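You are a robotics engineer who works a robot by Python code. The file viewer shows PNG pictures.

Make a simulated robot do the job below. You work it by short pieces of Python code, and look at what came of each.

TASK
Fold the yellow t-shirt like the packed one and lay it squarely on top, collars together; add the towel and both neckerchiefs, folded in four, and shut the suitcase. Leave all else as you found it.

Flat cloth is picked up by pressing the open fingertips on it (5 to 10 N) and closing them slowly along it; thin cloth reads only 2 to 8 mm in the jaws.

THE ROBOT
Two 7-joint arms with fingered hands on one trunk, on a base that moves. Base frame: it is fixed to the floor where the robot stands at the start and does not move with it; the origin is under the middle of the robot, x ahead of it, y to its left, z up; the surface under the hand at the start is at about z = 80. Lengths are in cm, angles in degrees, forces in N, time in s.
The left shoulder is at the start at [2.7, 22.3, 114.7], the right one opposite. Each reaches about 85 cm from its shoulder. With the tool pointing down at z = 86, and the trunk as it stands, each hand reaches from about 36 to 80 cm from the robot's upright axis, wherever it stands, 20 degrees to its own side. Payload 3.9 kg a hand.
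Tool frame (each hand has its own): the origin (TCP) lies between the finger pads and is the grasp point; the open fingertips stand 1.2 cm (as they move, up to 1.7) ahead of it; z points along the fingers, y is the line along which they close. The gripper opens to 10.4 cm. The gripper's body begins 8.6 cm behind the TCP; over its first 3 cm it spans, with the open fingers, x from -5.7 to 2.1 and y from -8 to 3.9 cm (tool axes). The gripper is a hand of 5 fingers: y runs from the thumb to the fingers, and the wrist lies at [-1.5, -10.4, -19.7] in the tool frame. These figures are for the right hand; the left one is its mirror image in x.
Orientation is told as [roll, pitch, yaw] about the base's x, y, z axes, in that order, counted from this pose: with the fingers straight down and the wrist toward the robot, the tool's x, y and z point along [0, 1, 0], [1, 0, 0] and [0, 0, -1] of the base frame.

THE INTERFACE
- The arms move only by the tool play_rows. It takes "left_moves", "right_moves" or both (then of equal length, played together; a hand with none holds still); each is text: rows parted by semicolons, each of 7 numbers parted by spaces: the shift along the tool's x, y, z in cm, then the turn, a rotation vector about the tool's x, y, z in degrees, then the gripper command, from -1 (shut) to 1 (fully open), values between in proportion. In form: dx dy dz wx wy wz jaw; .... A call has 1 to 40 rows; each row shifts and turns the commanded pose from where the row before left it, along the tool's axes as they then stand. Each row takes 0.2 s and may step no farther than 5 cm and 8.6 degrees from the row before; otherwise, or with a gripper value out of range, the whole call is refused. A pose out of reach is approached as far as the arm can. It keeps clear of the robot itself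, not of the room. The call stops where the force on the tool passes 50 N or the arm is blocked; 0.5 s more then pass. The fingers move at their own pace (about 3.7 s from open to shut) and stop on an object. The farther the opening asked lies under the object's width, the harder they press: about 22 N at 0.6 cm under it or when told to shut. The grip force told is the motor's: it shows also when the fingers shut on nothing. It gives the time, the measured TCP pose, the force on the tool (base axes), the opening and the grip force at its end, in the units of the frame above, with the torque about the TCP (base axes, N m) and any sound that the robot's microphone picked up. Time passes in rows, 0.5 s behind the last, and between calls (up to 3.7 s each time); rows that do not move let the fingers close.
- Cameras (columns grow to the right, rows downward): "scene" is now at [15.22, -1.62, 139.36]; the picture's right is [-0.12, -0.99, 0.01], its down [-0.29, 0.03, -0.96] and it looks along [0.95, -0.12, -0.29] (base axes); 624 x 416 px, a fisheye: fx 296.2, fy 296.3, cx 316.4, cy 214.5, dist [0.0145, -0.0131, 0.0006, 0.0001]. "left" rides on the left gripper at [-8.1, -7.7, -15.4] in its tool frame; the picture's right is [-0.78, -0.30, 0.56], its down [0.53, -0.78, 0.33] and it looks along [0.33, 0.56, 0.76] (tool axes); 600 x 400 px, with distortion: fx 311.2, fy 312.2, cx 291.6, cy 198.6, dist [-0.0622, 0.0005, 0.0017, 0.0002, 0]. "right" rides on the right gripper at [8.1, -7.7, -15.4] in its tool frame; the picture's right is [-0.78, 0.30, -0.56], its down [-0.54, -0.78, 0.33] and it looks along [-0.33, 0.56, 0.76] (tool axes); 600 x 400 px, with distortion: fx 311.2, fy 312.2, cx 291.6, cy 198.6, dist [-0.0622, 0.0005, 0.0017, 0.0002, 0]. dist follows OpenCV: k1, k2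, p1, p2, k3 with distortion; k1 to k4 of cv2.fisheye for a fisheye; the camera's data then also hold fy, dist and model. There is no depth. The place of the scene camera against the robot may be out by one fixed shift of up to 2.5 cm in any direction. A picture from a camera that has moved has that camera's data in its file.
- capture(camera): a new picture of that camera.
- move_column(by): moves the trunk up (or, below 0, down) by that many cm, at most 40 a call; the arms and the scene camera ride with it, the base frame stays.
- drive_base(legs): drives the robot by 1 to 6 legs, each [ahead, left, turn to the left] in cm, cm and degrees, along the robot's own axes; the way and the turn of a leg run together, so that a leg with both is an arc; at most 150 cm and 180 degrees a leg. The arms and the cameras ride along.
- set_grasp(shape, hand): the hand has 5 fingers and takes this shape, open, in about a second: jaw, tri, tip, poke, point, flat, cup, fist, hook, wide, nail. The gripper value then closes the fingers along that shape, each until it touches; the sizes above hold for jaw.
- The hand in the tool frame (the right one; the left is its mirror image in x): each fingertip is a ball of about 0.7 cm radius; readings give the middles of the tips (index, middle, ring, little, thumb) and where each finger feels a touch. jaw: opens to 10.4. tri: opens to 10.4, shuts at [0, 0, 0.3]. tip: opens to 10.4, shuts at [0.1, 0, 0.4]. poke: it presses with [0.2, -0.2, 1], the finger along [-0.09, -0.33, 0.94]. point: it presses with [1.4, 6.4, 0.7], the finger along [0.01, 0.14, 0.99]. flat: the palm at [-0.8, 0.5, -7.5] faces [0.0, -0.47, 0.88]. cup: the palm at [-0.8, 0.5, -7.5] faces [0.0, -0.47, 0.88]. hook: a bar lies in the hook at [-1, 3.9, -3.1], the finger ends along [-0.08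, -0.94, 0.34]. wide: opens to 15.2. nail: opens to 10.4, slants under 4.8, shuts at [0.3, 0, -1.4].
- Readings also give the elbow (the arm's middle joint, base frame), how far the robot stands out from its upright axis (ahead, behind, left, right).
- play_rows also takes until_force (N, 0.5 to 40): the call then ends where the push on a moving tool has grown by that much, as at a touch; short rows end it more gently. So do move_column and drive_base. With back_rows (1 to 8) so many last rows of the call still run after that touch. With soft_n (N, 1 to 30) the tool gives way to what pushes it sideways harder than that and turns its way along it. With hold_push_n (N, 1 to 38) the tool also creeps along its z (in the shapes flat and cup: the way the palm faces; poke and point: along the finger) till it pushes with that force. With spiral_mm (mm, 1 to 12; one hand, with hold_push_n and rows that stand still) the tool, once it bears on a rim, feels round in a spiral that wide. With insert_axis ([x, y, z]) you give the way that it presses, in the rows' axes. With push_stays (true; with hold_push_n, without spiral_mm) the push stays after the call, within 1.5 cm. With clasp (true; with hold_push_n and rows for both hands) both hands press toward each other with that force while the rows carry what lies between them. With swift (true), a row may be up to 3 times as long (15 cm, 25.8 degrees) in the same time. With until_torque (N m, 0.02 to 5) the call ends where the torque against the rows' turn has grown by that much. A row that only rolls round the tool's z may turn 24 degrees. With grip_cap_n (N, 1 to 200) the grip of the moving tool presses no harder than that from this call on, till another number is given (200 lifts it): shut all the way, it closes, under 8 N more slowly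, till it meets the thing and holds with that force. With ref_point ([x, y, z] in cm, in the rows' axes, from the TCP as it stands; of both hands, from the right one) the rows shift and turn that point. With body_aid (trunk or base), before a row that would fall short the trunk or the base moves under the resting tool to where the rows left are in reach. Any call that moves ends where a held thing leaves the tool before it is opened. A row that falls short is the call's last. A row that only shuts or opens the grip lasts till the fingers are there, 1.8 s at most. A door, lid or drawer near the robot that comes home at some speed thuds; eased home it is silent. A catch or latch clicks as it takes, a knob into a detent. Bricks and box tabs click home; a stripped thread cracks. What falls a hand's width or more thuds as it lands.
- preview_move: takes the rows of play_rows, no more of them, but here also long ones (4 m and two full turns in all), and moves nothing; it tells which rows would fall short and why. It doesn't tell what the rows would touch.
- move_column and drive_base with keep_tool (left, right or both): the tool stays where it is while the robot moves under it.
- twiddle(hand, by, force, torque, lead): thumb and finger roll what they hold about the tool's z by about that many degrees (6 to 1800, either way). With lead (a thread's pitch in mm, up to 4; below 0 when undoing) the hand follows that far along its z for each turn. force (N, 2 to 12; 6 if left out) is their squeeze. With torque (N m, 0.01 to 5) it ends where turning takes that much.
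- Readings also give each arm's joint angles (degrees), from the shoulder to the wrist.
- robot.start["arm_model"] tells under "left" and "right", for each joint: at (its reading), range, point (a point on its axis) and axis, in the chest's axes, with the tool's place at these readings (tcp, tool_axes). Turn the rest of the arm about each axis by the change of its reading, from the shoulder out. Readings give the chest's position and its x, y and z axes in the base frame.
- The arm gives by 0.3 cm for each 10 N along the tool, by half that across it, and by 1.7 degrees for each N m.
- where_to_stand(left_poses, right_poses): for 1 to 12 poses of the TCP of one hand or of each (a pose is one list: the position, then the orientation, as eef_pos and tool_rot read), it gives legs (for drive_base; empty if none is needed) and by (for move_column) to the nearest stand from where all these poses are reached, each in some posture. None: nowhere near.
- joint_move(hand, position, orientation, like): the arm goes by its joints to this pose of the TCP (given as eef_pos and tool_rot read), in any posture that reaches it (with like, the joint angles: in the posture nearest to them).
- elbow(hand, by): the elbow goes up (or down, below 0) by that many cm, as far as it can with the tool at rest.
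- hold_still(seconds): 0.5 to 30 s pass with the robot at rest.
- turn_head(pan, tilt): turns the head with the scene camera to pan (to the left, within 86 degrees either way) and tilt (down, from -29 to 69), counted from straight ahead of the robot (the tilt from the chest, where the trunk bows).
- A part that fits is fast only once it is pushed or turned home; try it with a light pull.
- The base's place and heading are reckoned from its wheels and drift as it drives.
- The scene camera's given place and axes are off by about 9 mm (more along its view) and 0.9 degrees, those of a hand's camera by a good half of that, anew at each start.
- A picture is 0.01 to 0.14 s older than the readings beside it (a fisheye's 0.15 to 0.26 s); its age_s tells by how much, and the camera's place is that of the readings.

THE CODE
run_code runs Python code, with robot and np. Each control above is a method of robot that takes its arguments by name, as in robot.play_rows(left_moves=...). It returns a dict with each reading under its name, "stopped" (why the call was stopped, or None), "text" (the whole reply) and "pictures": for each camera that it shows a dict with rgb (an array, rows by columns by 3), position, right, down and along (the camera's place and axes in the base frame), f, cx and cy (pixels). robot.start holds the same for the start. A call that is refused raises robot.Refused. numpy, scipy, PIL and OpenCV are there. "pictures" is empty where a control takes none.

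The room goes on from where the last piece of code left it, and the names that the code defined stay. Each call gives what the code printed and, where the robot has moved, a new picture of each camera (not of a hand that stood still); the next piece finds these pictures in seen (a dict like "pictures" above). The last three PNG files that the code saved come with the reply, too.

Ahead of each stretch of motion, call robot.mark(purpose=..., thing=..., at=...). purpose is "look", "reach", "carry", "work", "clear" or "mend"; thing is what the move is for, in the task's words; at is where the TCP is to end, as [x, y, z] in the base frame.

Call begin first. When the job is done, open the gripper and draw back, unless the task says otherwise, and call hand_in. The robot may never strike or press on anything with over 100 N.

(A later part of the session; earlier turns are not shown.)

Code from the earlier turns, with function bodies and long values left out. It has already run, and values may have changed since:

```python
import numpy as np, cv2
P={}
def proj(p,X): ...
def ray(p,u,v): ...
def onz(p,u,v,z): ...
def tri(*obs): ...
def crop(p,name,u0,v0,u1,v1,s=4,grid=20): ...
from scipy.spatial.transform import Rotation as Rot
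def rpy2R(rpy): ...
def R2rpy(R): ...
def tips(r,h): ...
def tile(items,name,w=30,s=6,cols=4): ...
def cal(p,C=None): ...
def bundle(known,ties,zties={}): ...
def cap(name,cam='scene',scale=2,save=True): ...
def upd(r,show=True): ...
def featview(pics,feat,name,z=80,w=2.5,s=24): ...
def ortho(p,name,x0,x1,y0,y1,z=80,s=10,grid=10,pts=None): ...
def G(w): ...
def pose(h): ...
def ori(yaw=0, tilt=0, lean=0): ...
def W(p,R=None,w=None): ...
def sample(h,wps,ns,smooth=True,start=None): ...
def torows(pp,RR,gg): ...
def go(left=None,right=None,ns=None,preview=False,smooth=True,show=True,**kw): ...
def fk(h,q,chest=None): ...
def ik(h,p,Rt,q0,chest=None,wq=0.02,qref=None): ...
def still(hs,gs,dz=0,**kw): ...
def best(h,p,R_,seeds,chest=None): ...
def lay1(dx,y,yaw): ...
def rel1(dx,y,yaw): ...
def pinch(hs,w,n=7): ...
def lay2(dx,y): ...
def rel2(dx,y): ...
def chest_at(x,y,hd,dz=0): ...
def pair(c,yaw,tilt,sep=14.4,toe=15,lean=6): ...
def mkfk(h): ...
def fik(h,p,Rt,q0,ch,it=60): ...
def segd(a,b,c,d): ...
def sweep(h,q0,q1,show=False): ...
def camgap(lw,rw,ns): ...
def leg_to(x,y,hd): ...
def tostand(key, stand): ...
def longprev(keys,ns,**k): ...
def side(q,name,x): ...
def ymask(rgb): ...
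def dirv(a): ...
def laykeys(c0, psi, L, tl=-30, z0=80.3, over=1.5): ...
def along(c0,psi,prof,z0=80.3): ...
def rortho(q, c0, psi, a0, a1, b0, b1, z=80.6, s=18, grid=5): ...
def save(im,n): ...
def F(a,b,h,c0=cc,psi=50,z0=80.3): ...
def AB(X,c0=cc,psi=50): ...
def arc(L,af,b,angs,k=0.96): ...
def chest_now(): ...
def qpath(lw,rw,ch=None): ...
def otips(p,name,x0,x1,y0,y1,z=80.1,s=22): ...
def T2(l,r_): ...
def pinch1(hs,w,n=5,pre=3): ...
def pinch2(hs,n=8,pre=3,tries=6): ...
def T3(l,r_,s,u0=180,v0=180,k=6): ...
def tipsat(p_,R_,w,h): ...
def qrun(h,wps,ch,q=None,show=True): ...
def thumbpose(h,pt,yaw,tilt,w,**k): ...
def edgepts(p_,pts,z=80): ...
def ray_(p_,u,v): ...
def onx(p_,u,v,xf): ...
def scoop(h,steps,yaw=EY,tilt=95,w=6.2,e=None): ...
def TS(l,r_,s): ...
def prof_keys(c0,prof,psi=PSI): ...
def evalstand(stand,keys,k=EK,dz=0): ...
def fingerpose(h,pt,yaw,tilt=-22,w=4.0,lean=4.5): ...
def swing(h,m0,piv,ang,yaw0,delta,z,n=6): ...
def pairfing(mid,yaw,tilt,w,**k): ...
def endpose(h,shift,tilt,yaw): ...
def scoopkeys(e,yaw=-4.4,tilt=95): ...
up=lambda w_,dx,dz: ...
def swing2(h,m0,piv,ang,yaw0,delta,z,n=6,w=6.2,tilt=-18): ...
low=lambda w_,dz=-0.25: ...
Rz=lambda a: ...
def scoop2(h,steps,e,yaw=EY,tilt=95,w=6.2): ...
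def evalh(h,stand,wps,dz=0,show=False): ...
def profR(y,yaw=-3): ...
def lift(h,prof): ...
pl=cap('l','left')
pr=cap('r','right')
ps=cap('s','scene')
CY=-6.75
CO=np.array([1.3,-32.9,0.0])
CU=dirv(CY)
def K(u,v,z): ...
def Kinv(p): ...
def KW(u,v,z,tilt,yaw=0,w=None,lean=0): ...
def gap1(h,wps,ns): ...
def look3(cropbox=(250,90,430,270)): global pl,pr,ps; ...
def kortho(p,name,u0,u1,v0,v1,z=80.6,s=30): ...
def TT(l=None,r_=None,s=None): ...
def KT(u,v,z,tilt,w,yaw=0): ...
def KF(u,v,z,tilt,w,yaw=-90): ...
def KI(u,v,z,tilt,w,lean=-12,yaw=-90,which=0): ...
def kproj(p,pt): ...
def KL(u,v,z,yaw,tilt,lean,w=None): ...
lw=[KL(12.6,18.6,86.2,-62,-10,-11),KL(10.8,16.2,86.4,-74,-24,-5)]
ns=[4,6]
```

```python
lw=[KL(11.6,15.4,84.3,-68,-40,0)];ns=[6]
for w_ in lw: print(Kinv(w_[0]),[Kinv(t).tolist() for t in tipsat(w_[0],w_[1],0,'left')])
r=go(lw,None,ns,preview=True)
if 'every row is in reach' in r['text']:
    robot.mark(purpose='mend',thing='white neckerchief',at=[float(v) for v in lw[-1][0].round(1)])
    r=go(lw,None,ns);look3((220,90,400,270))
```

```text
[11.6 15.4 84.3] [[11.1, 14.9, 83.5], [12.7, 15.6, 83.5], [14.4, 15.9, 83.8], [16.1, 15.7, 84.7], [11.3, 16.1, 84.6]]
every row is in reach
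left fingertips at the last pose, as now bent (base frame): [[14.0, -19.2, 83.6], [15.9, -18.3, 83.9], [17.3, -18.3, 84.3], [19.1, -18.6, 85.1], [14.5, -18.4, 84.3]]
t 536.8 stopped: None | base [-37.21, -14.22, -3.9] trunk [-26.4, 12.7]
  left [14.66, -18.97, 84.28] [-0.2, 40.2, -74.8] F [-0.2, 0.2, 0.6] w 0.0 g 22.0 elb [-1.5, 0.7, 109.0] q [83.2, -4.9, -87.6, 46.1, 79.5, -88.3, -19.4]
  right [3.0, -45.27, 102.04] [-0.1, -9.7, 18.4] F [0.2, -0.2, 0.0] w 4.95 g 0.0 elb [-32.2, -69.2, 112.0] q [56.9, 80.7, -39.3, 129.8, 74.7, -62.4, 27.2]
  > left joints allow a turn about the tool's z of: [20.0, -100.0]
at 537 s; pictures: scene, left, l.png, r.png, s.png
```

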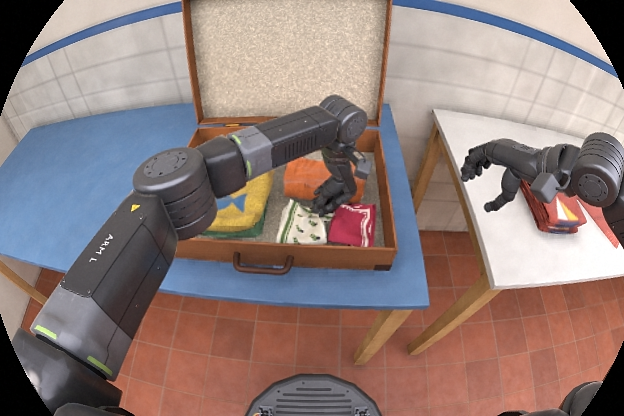

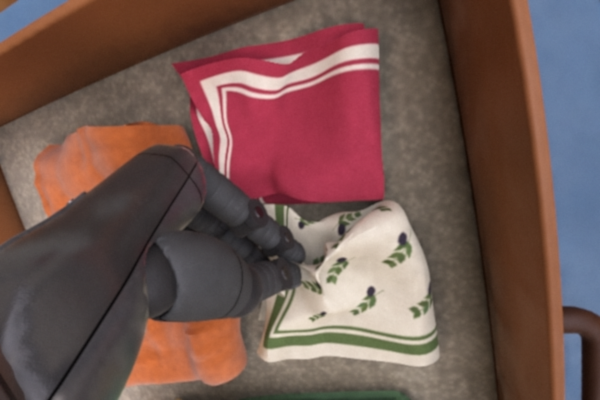

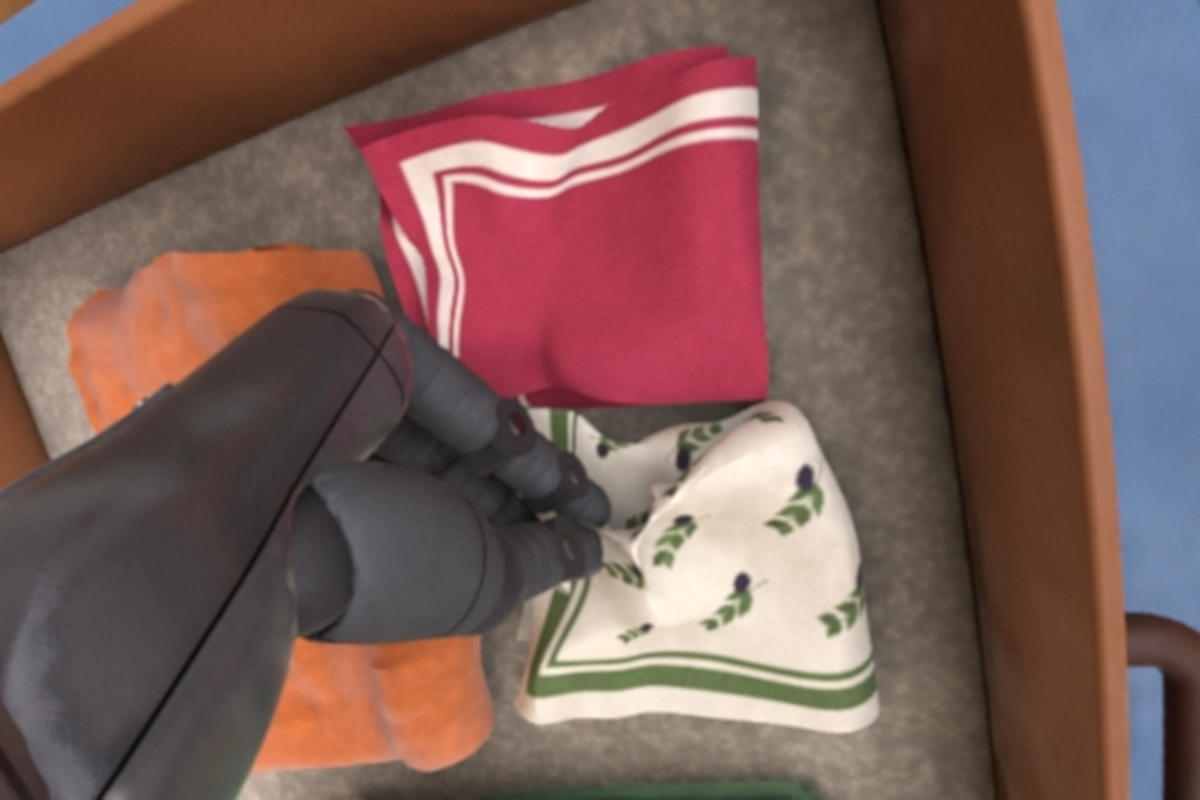

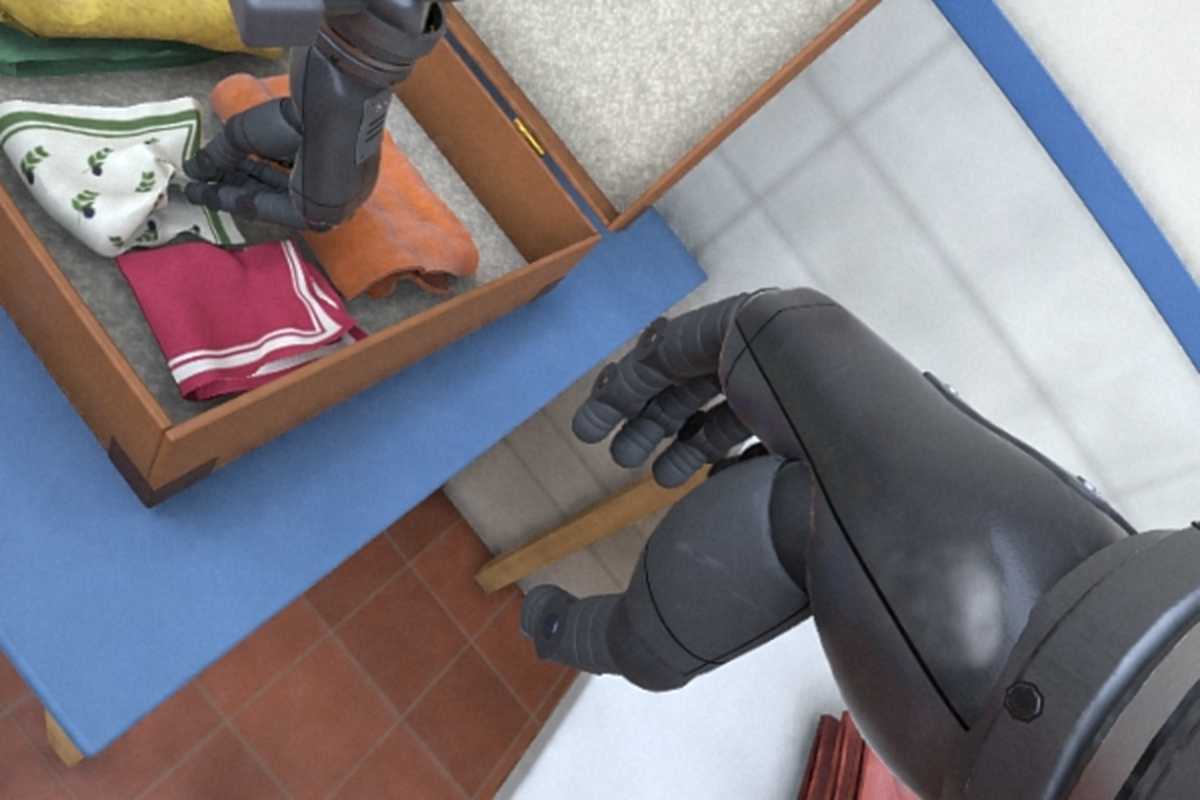

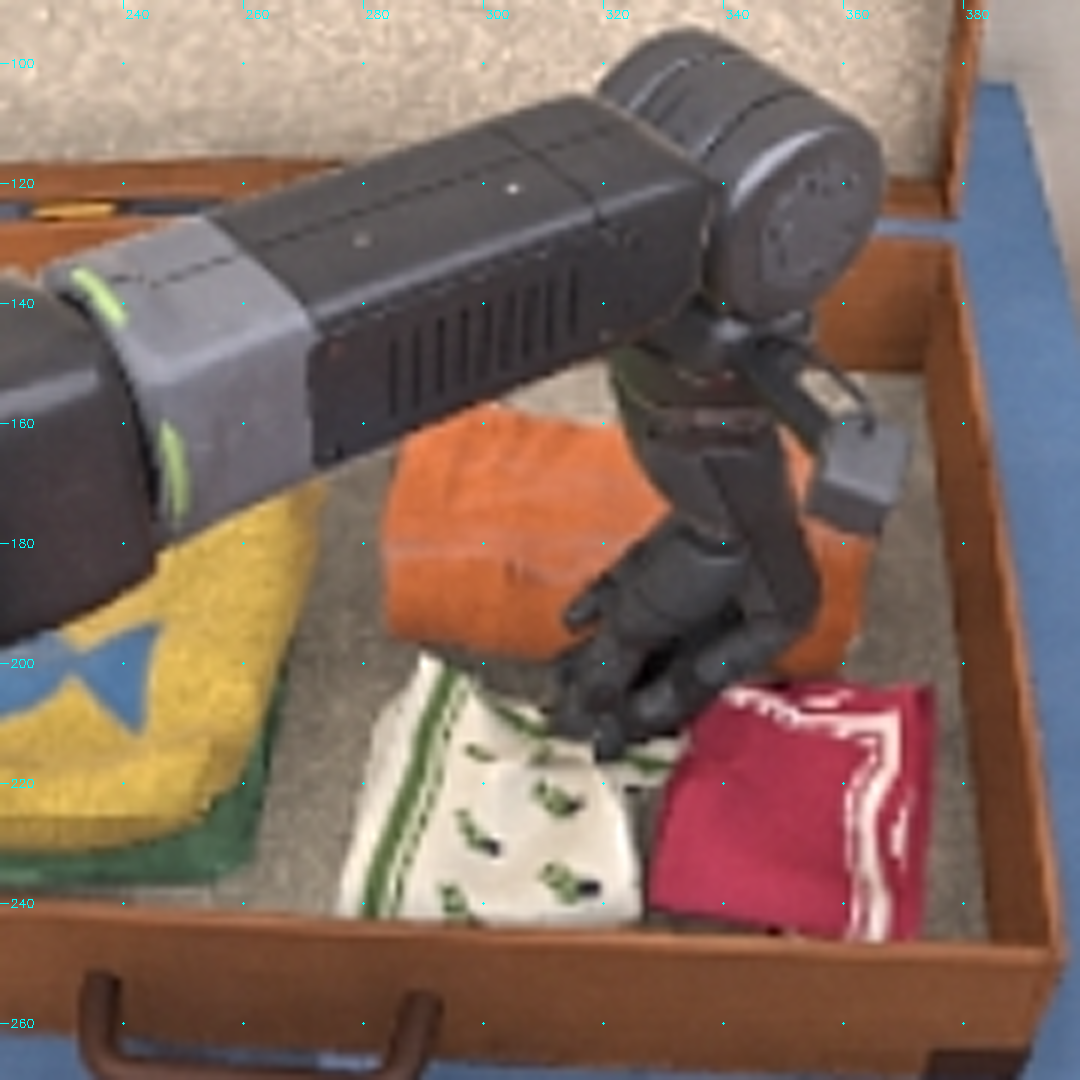

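```python
cl=cal(pl)
for n,l,r_,s in [('upper L corner',(530,722),(195,97),(425,655)),('stripe corner',(530,693),(197,112),(452,668)),('fold L',(872,722),None,(342,912)),('berry B',(805,476),(88,212),(587,888)),('lower spine',(527,410),(246,243),(672,738))]:
    print(n,TT(l,r_,s))
c=cal(ps)
print([Kinv(onz(c,220+u/6-0.5,90+v/6-0.5,81.2)) for u,v in [(378,715),(405,688),(360,790)]])
print(Kinv(pose('left')[0]))
crop(ps,'s',265,185,345,250,14);crop(pl,'l',240,170,480,400,4)
```

```text
upper L corner (array([15.2, 22.2, 83.6]), np.float64(2.3))
stripe corner (array([14.9, 21.1, 83.4]), np.float64(0.9))
fold L (array([ 4.2, 24.1, 82.3]), np.float64(0.2))
berry B (array([ 5. , 15.3, 83.2]), np.float64(2.8))
lower spine (array([13.5, 12.3, 81. ]), np.float64(4.1))
[array([14.1, 24.1, 81.2]), array([15.5, 23.2, 81.2]), array([10.4, 24.3, 81.2])]
[11.6 15.4 84.3]
at 537 s; pictures: s.png, l.png
```

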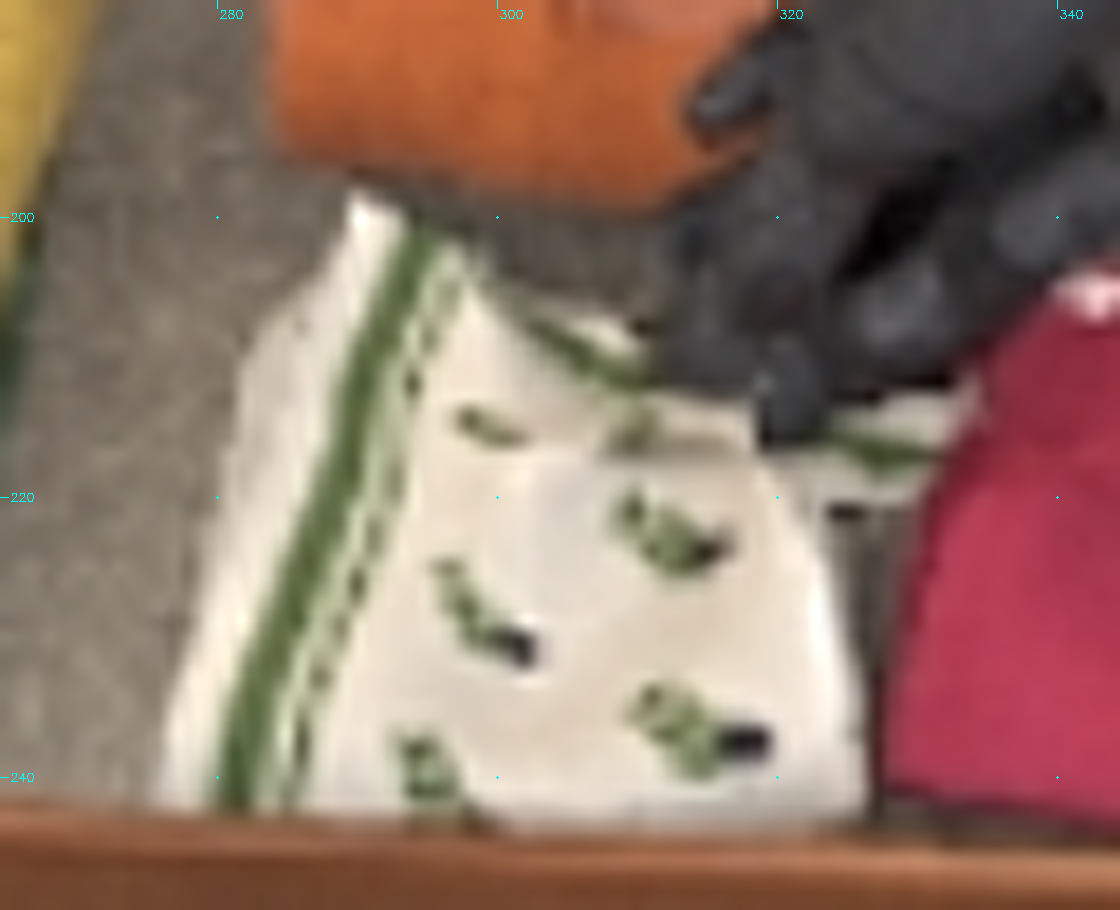

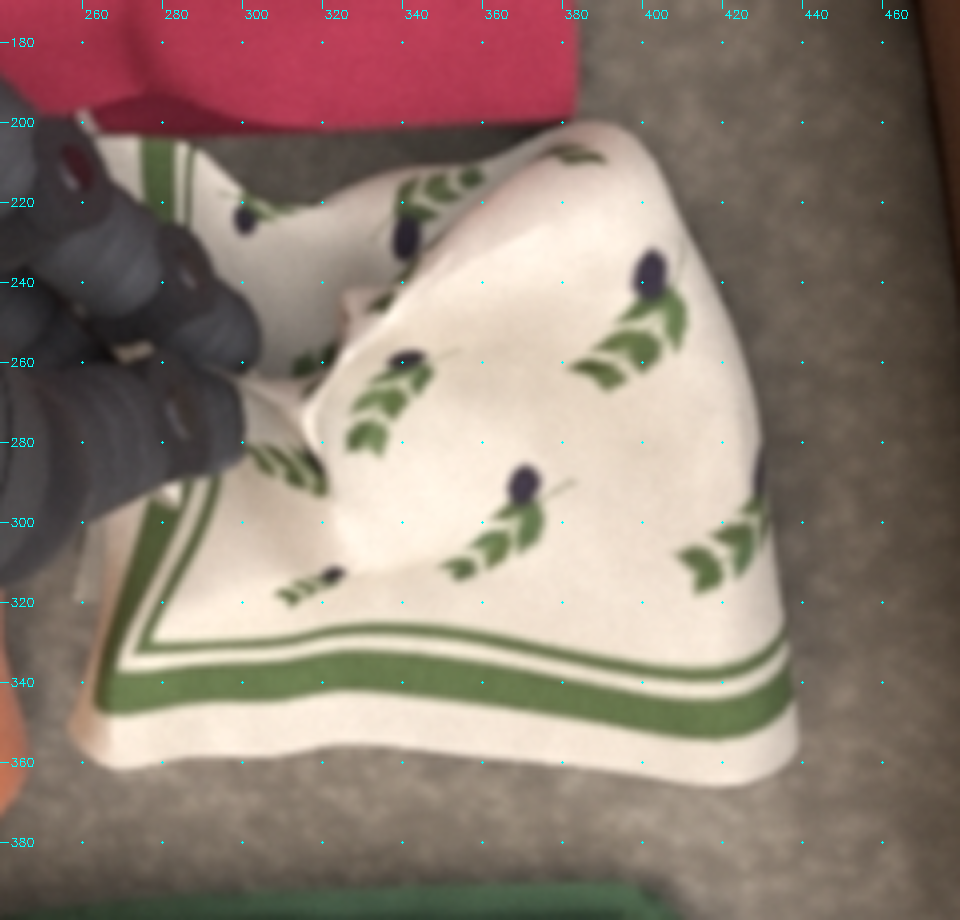

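```python
lw=[KL(11.6,15.8,84.7,-68,-40,0,2.4),KL(11.7,15.7,84.9,-68,-40,0,3.0),KL(12.3,14.3,86.6,-68,-39,0,3.0),KL(12.8,13.6,89.5,-66,-33,0,3.0),KL(12.5,16,95,-55,-18,0,3.0)];ns=[4,2,4,3,4]
r=go(lw,None,ns,preview=True)
if 'every row is in reach' in r['text']:
    robot.mark(purpose='clear',thing='white neckerchief',at=[float(v) for v in lw[-1][0].round(1)])
    r=go(lw,None,ns);look3((220,90,400,270))
```

```text
every row is in reach
left fingertips at the last pose, as now bent (base frame): [[15.2, -19.0, 94.4], [16.7, -17.7, 94.5], [18.0, -17.1, 95.0], [19.6, -16.8, 96.1], [15.3, -17.9, 94.8]]
t 541.1 stopped: None | base [-37.21, -14.22, -3.9] trunk [-26.4, 12.7]
  left [15.63, -18.35, 95.01] [-0.3, 17.5, -61.6] F [-0.5, 0.3, 0.2] w 3.19 g 0.0 elb [-0.5, 11.6, 112.1] q [88.0, 14.2, -76.7, 73.9, 81.5, -80.4, 0.9]
  right [3.0, -45.22, 102.06] [-0.1, -9.7, 18.4] F [0.2, -0.1, -0.2] w 4.95 g 0.1 elb [-32.3, -69.2, 112.1] q [56.8, 80.8, -39.3, 129.7, 74.8, -62.1, 27.0]
  > left joints allow a turn about the tool's z of: [60.0, -130.0]
at 541 s; pictures: scene, left, l.png, r.png, s.png
```

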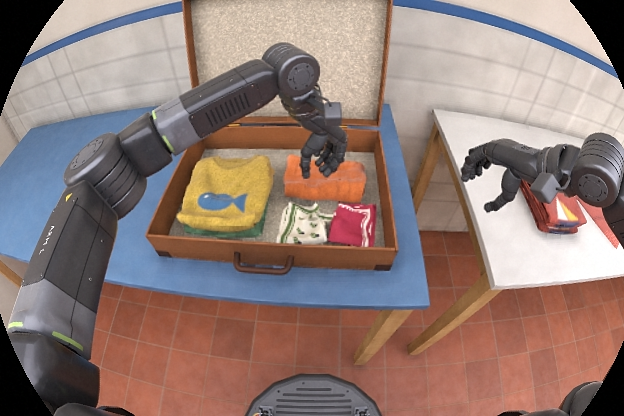

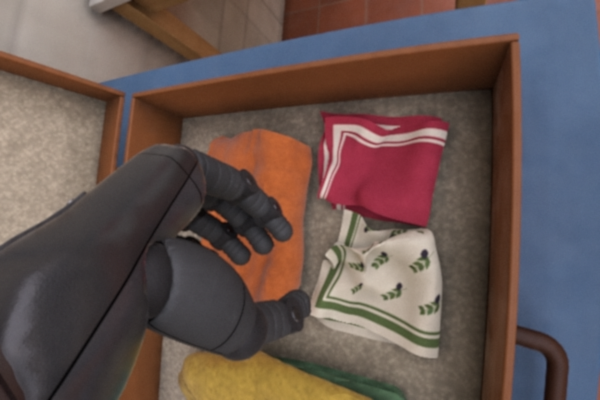

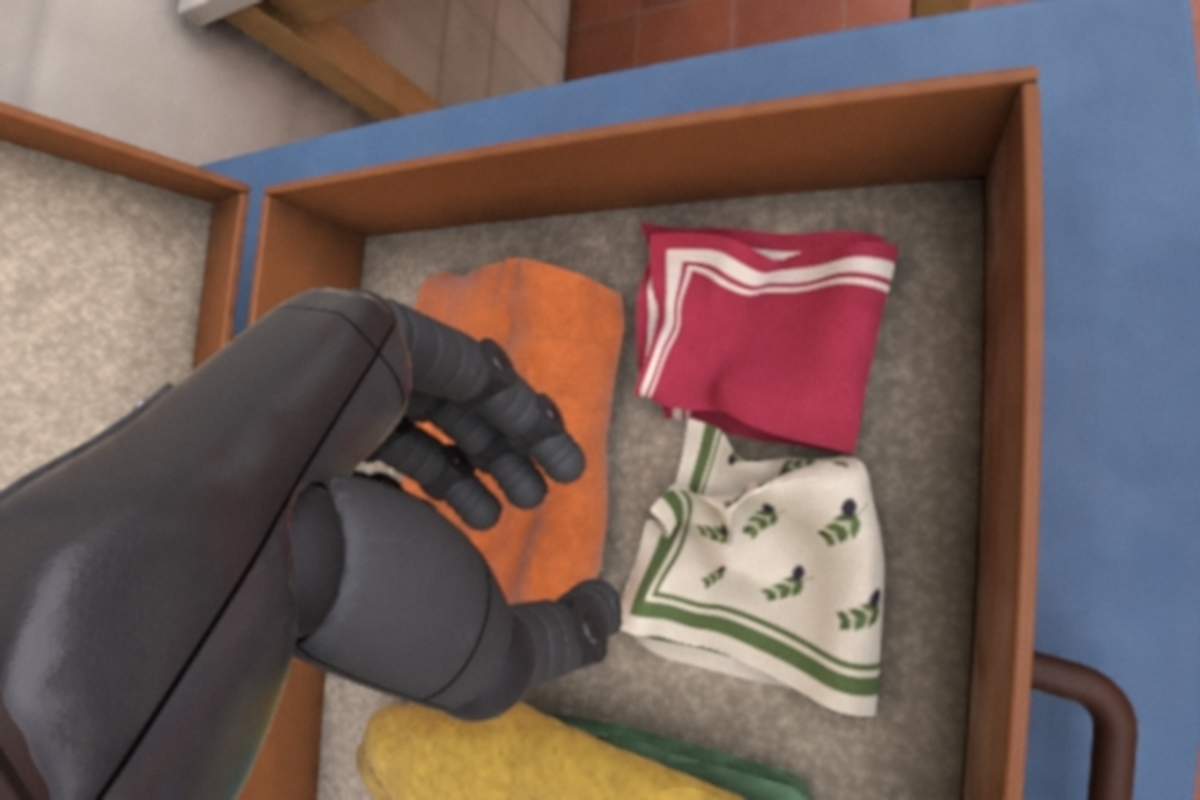

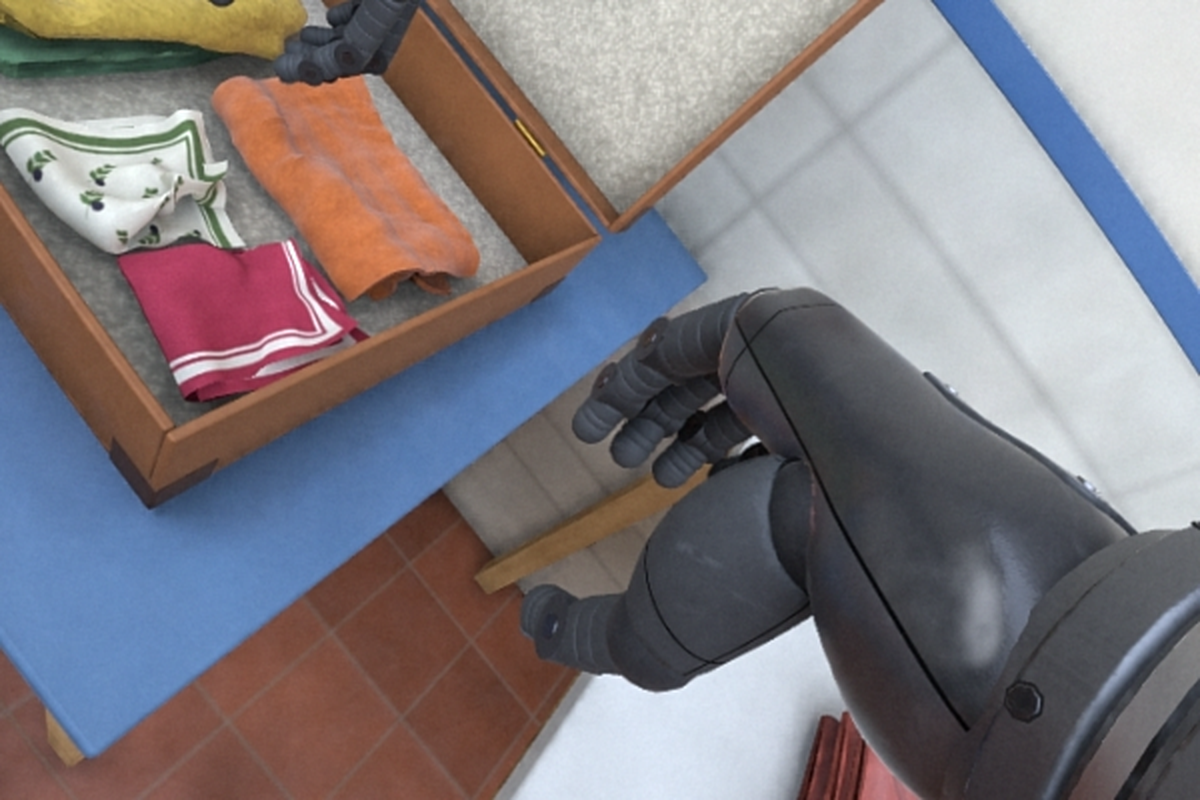

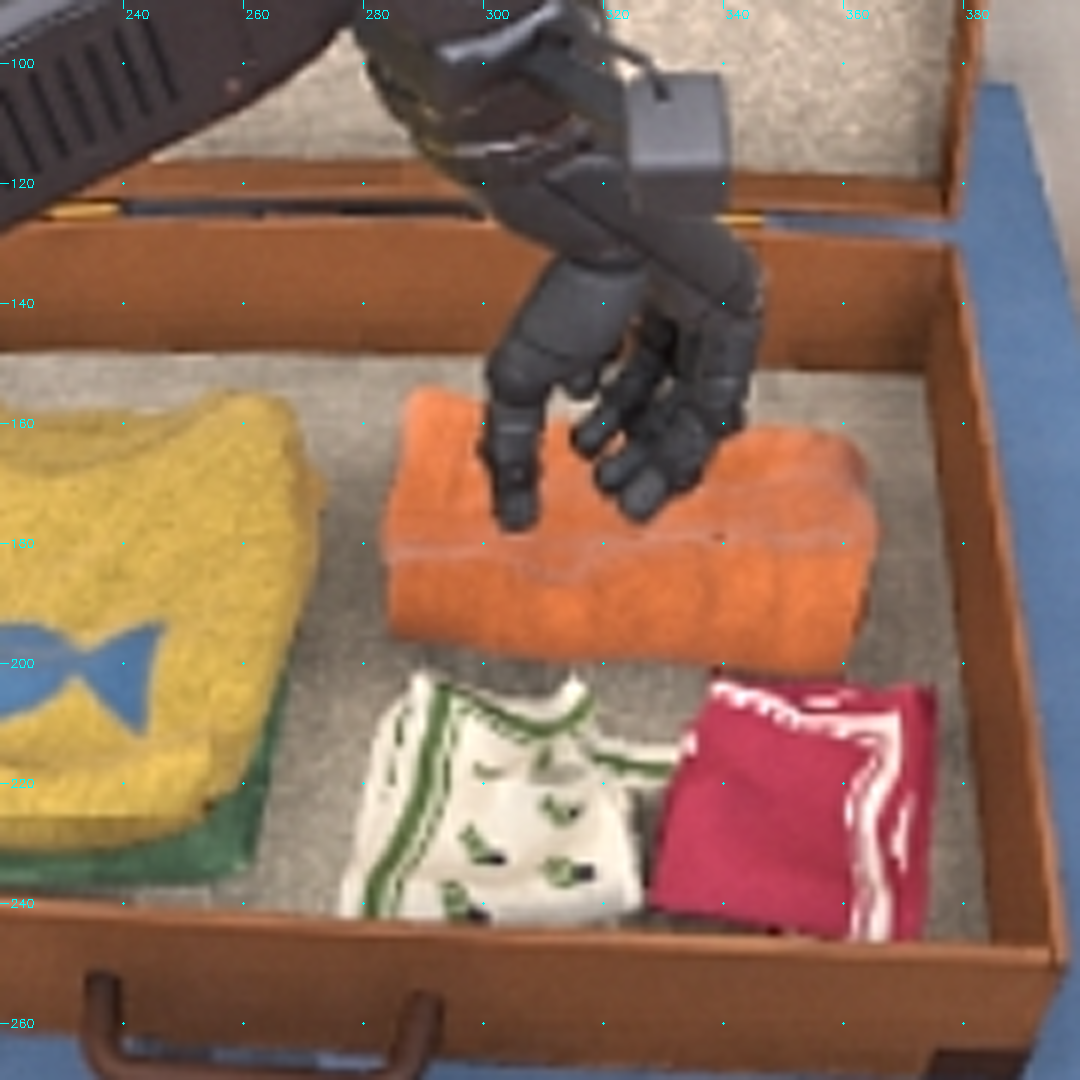

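```python
cl=cal(pl)
for n,l,r_,s in [('upper L corner',(622,630),(195,111),(420,675)),('curl tip',(652,512),(226,163),(573,680)),('fold L',(876,715),None,(342,912)),('berry B',(849,507),(96,205),(583,873)),('lower spine',(688,418),(246,245),(674,742)),('berry D',(771,509),(153,192),(572,810)),('red c1',(641,222),(372,340),None),('red c2',(650,228),None,(935,686)),('red c3',(637,395),(291,240),(713,682)),('red c4',(853,452),(119,257),(649,906))]:
    print(n,TT(l,r_,s))
crop(pr,'r',0,20,200,210,6);crop(pl,'l',295,95,465,375,4);ortho(cl,'o',0,40,-38,2,z=82.3,s=26,grid=5)
```

```text
upper L corner (array([15.7, 22.6, 82. ]), np.float64(1.8))
curl tip (array([13.9, 16.4, 84. ]), np.float64(0.9))
fold L (array([ 4. , 23.9, 82.4]), np.float64(2.5))
berry B (array([ 5.5, 15.5, 83.5]), np.float64(2.5))
lower spine (array([13.4, 12.2, 81. ]), np.float64(2.5))
berry D (array([ 8.9, 16. , 82.9]), np.float64(2.6))
red c1 (array([16.1,  2.1, 82.2]), np.float64(0.6))
red c2 (array([15.4,  2.6, 82.8]), np.float64(1.3))
red c3 (array([15.8, 11. , 82. ]), np.float64(0.6))
red c4 (array([ 5.6, 13.1, 81.6]), np.float64(1.5))
at 541 s; pictures: r.png, l.png, o.png
```

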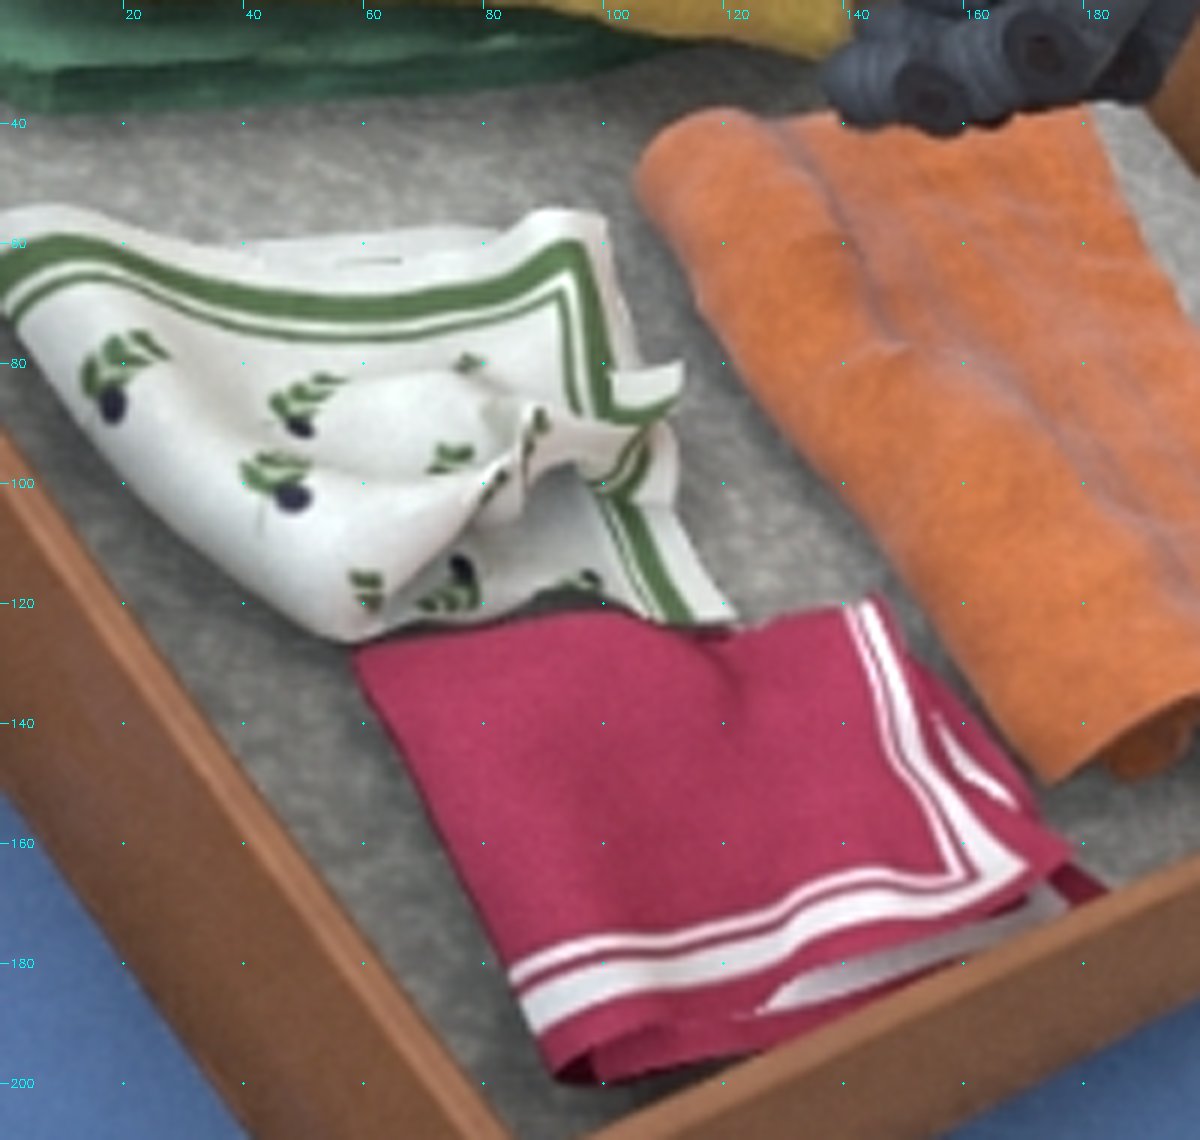

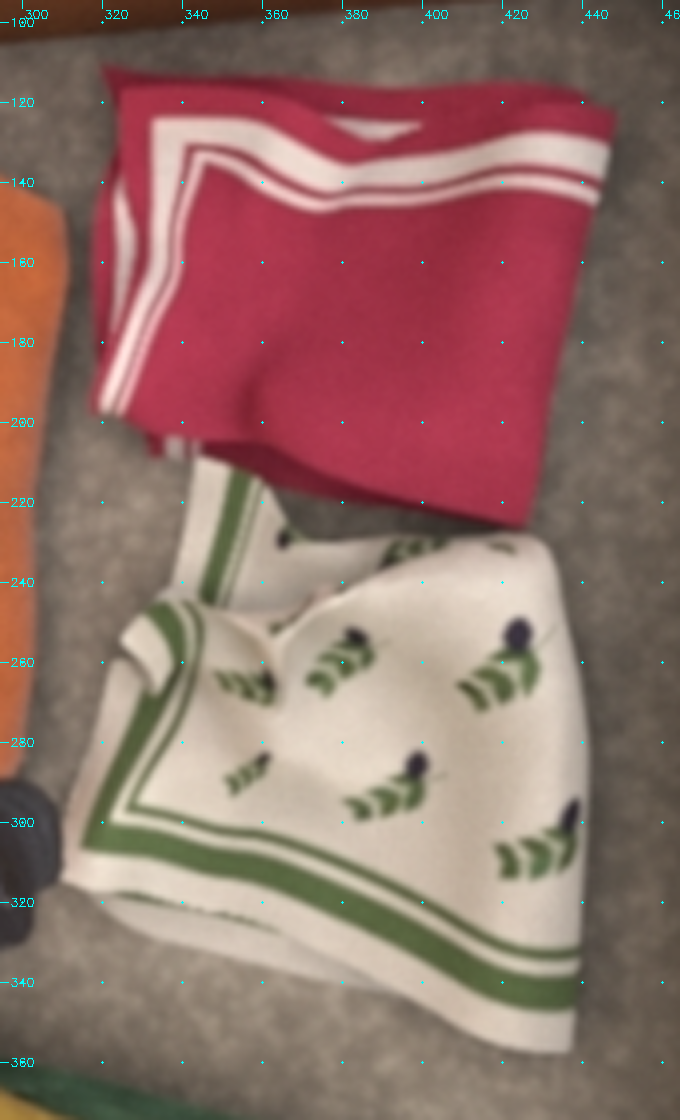

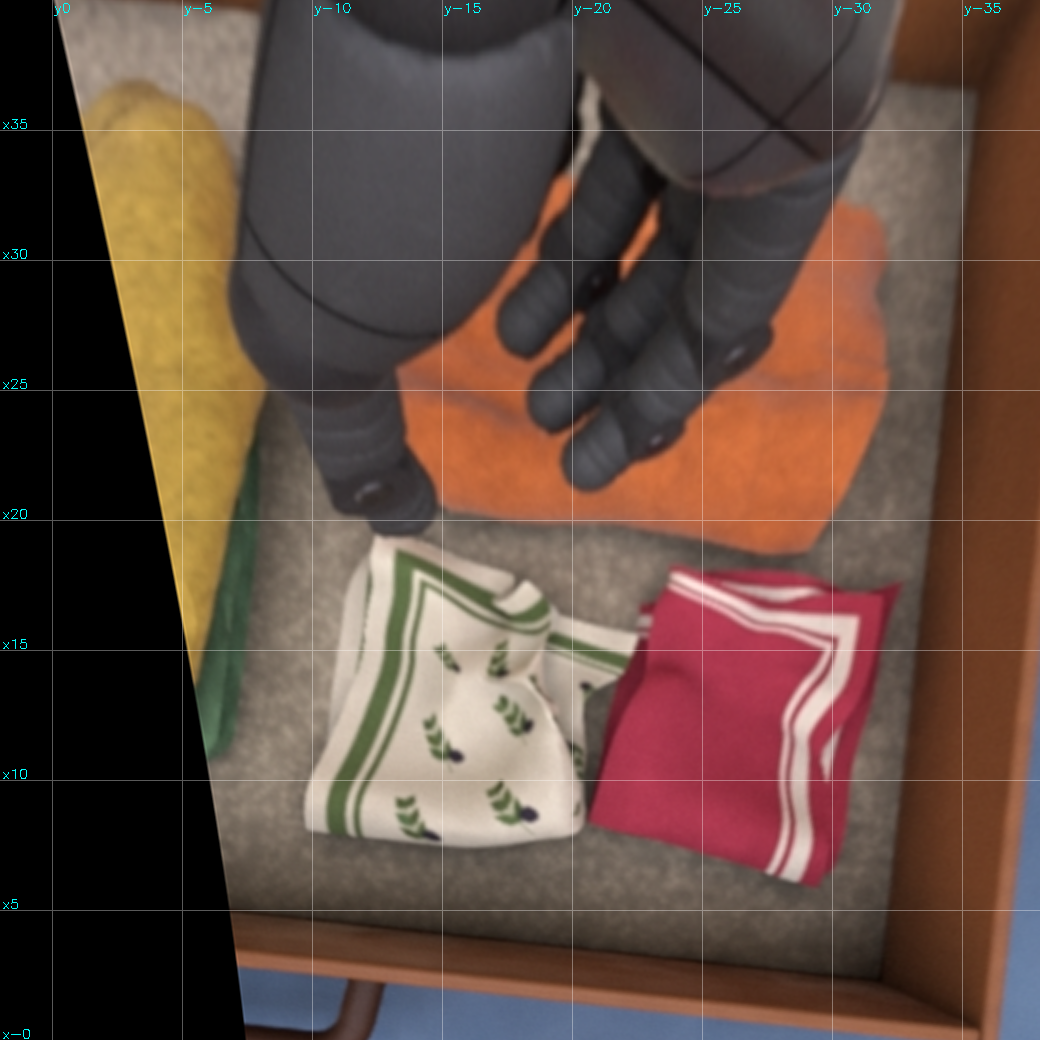

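```python
P['final_l']=pl;P['final_r']=pr;P['final_s']=ps
robot.mark(purpose='look',thing='suitcase lid',at=[float(v) for v in pose('left')[0].round(1)])
r=upd(robot.turn_head(pan=8,tilt=30))
ps=cap('s','scene');crop(ps,'s2',190,20,470,160,4)
crop(P['case2l'],'l',230,0,350,60,8)
```

```text
t 542.3 stopped: None | base [-37.21, -14.22, -3.9] trunk [-26.4, 12.7]
  left [15.63, -18.39, 95.0] [-0.2, 17.9, -61.7] F [-0.1, 0.1, 0.2] w 3.19 g 0.0 elb [-0.5, 11.5, 112.2] q [88.1, 14.0, -76.8, 73.7, 81.5, -80.7, 0.8]
  right [3.0, -45.22, 102.06] [-0.1, -9.7, 18.4] F [0.2, 0.0, 0.0] w 4.95 g 0.1 elb [-32.3, -69.2, 112.1] q [56.8, 80.8, -39.3, 129.7, 74.8, -62.2, 27.1]
at 542 s; pictures: scene, s.png, s2.png, l.png
```

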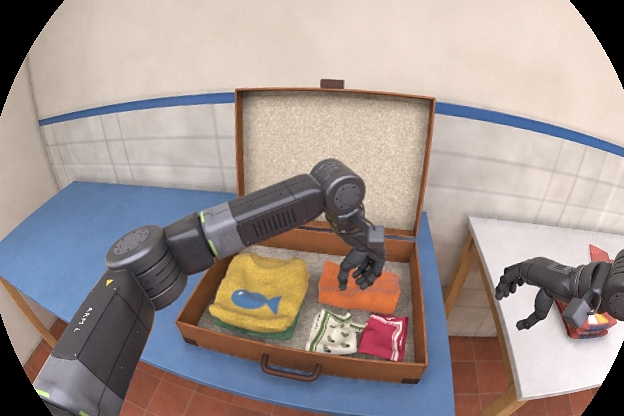

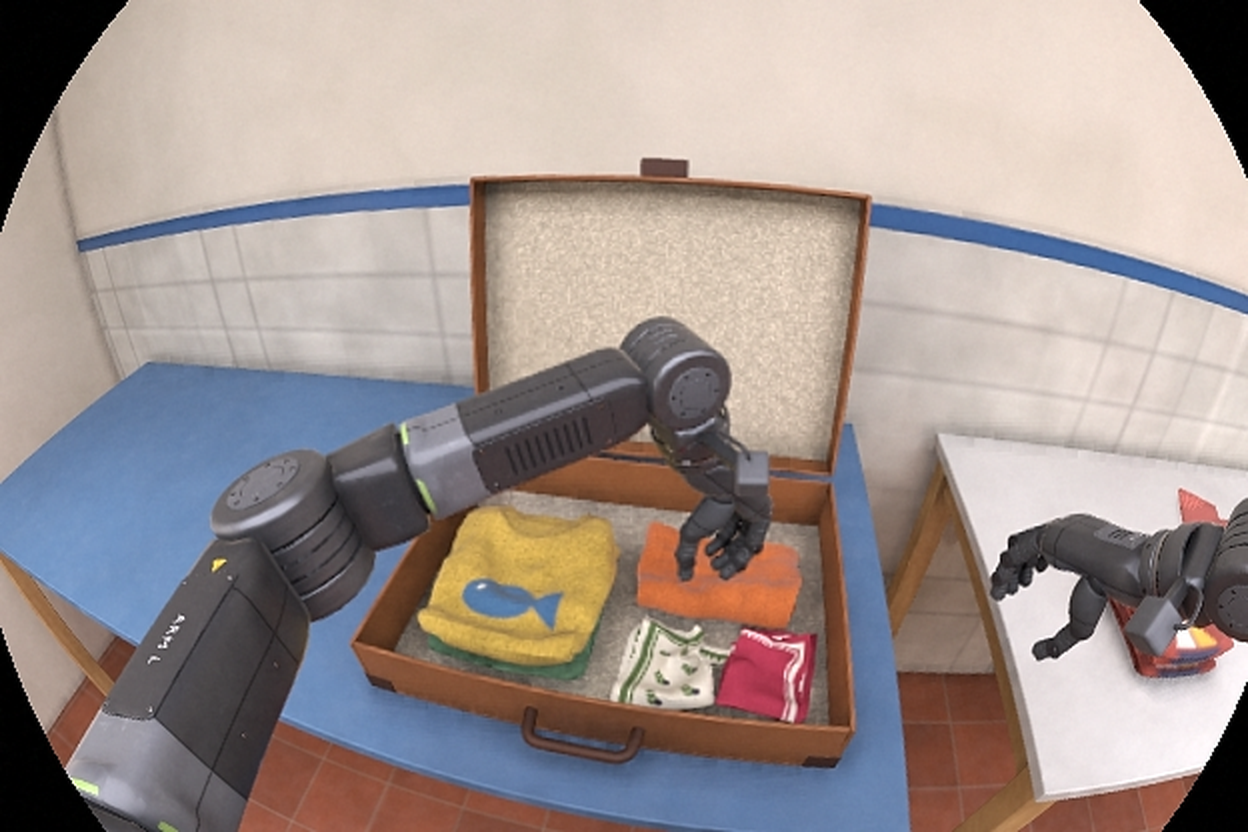

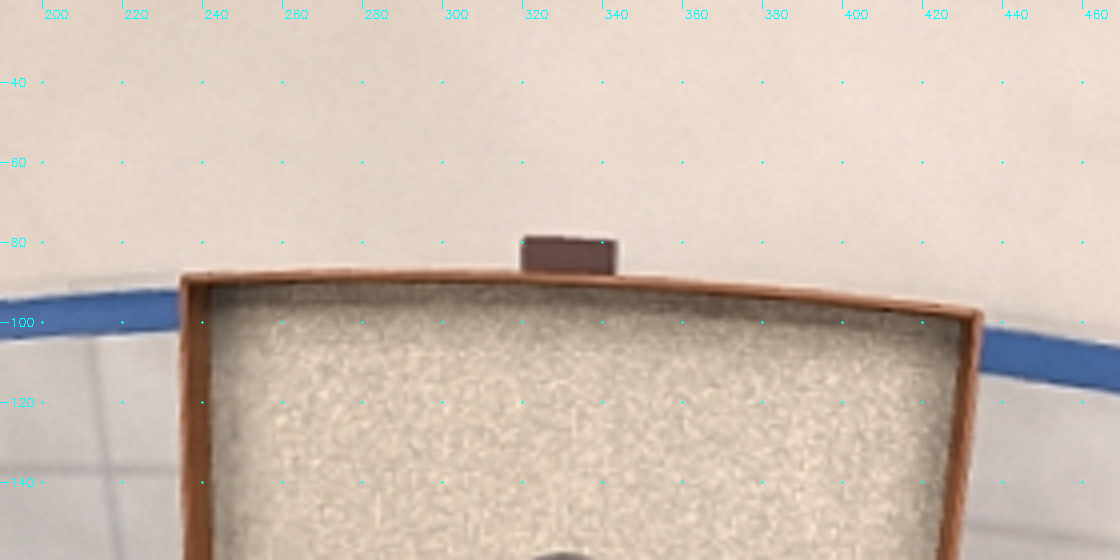

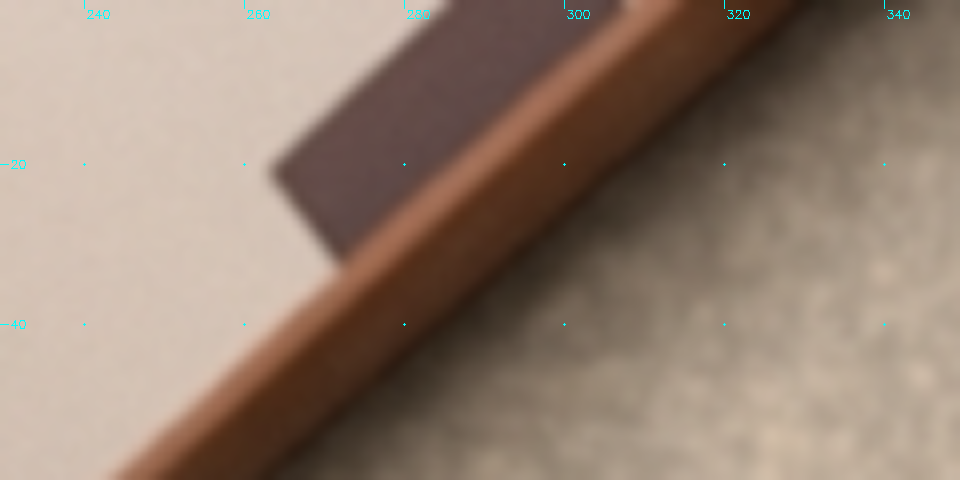

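```python
c=cal(ps);l2=cal(P['case2l']);r2=cal(P['case2r']);s2=cal(P['case2'])
def show(n,*a):
    p,e=tri(*a);print(n,Kinv(p),np.abs(np.array(e)).max().round(1));return Kinv(p)
show('lid top R',(c,435,97),(r2,609/2,71/2))
show('tab top L',(c,320,78.3),(l2,263.3,21))
show('lid bottom R',(c,832/2,472/2),(r2,294/2,512/2),(cal(P['final_l']),250/2,187/2),(cal(P['final_r']),614/2,232/2))
show('back rim R',(c,834/2,483/2),(r2,286/2,524/2),(cal(P['final_l']),263/2,186/2),(cal(P['final_r']),603/2,237/2))
show('front rim R',(c,855/2,728/2),(cal(P['final_l']),1038/2,68/2),(cal(P['final_r']),166/2,436/2))
show('hinge',(r2,145/2,441/2),(l2,1132/2,396/2),(cal(P['final_r']),529/2,137/2))
def onu(p,u_,v_,uk):
    o=np.array(p['position']);d=ray(p,u_,v_);t=(uk-(o-CO)@CU)/(d@CU);return Kinv(o+d*t)
for uk in (45,46,47,48): print(uk,[onu(c,*q,uk).tolist() for q in [(234.5,88),(435,97),(320,78.3),(343.6,79.5),(320,87),(343,88)]],onu(l2,263.3,21,uk))
print('front L',Kinv(onz(c,353/2,644/2,88)),'handle',[Kinv(onz(c,u/2,v/2,84)).tolist() for u,v in [(530,740),(630,757),(530,712),(638,733)]])
```

```text
lid top R [ 47.6  -0.  125.9] 0.8
tab top L [ 48.5  29.4 128.2] 0.4
lid bottom R [39.4  0.  88.4] 2.9
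back rim R [37.9  0.  88.2] 0.5
front rim R [-0.1  0.1 88.4] 2.4
hinge [38.5 11.1 88.3] 0.9
45 [[45.0, 51.8, 126.4], [45.0, 0.6, 126.3], [45.0, 28.8, 128.6], [45.0, 23.0, 128.5], [45.0, 28.8, 126.4], [45.0, 23.1, 126.4]] [ 45.   29.2 127.7]
46 [[46.0, 52.3, 126.2], [46.0, 0.4, 126.1], [46.0, 28.9, 128.5], [46.0, 23.1, 128.4], [46.0, 28.9, 126.3], [46.0, 23.2, 126.2]] [ 46.   29.3 127.9]
47 [[47.0, 52.8, 126.0], [47.0, 0.2, 126.0], [47.0, 29.1, 128.4], [47.0, 23.2, 128.3], [47.0, 29.1, 126.1], [47.0, 23.3, 126.1]] [ 47.   29.3 128. ]
48 [[48.0, 53.3, 125.9], [48.0, -0.0, 125.8], [48.0, 29.3, 128.2], [48.0, 23.3, 128.1], [48.0, 29.3, 125.9], [48.0, 23.4, 125.9]] [ 48.   29.4 128.2]
front L [-0.3 51.7 88. ] handle [[-3.8, 30.7, 84.0], [-3.5, 20.8, 84.0], [-0.6, 31.6, 84.0], [-0.7, 20.5, 84.0]]
at 542 s; pictures: none, as the robot has not moved
```

```python
print(onu(l2,263.3,21,48.3),onu(l2,272.3,32.7,47.7),Kinv(l2['position']),Kinv(c['position']))
HU,HZ=38.6,88.3
def arcpose(h,th,dl,lean=0,r=40.3,off=1.0,v=26.3,w=None):
    a=np.radians(th);u=HU-r*np.cos(a)+off*np.sin(a);z=HZ+r*np.sin(a)+off*np.cos(a)
    s=-1 if h=='left' else 1
    R_=ori(CY,90-th+dl,0)@Rot.from_euler('y',s*lean,degrees=True).as_matrix()
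    return W(K(u,v,z),R_,w)
t=arcpose('left',90,0,lean=-15);print([Kinv(q).tolist() for q in tipsat(t[0],t[1],1,'left')])
ths=[103,90,75,60,45,30,15,0]
def arc(h,d0=20,d1=-15,lean=0): return [arcpose(h,th,d1+(d0-d1)*th/103,lean) for th in ths]
res=[]
for h,vs in (('left',(-14,-6,2,10)),('right',(36,46,56))):
  for bu in (-24,-28,-32):
    for bv in vs:
      for hd in (0,20) if h=='left' else (0,-20):
        for dz in (2,10):
            b=K(bu,bv,0);res.append((evalh(h,(b[0],b[1],CY+hd),arc(h),dz),h,bu,bv,hd,dz))
res.sort(key=lambda x:(x[0][1]>0.3,-x[0][0]))
for x in res[:25]: print(x)
```

```text
[ 48.3  29.4 128.2] [ 47.7  29.4 126.3] [  2.6  25.9 121.3] [-27.9  15.6 138.3]
[[40.8, 25.8, 128.1], [40.8, 27.5, 128.4], [40.8, 29.0, 129.3], [40.9, 30.1, 130.9], [38.3, 26.4, 128.4]]
((3, np.float64(15.4)), 'right', -32, 56, -20, 10)
((0, np.float64(5.1)), 'left', -24, -14, 0, 2)
((0, np.float64(186.1)), 'left', -24, -14, 0, 10)
((0, np.float64(24.3)), 'left', -24, -14, 20, 2)
((0, np.float64(173.4)), 'left', -24, -14, 20, 10)
((0, np.float64(165.1)), 'left', -24, -6, 0, 2)
((0, np.float64(41.4)), 'left', -24, -6, 0, 10)
((0, np.float64(19.0)), 'left', -24, -6, 20, 2)
((0, np.float64(175.0)), 'left', -24, -6, 20, 10)
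((0, np.float64(161.7)), 'left', -24, 2, 0, 2)
((0, np.float64(44.7)), 'left', -24, 2, 0, 10)
((0, np.float64(163.9)), 'left', -24, 2, 20, 2)
((0, np.float64(16.5)), 'left', -24, 2, 20, 10)
((0, np.float64(157.8)), 'left', -24, 10, 0, 2)
((0, np.float64(32.1)), 'left', -24, 10, 0, 10)
((0, np.float64(161.8)), 'left', -24, 10, 20, 2)
((0, np.float64(14.6)), 'left', -24, 10, 20, 10)
((0, np.float64(17.4)), 'left', -28, -14, 0, 2)
((0, np.float64(28.2)), 'left', -28, -14, 0, 10)
((0, np.float64(16.6)), 'left', -28, -14, 20, 2)
((0, np.float64(14.2)), 'left', -28, -14, 20, 10)
((0, np.float64(31.7)), 'left', -28, -6, 0, 2)
((0, np.float64(177.9)), 'left', -28, -6, 0, 10)
((0, np.float64(14.6)), 'left', -28, -6, 20, 2)
((0, np.float64(12.2)), 'left', -28, -6, 20, 10)
at 542 s; pictures: none, as the robot has not moved
```

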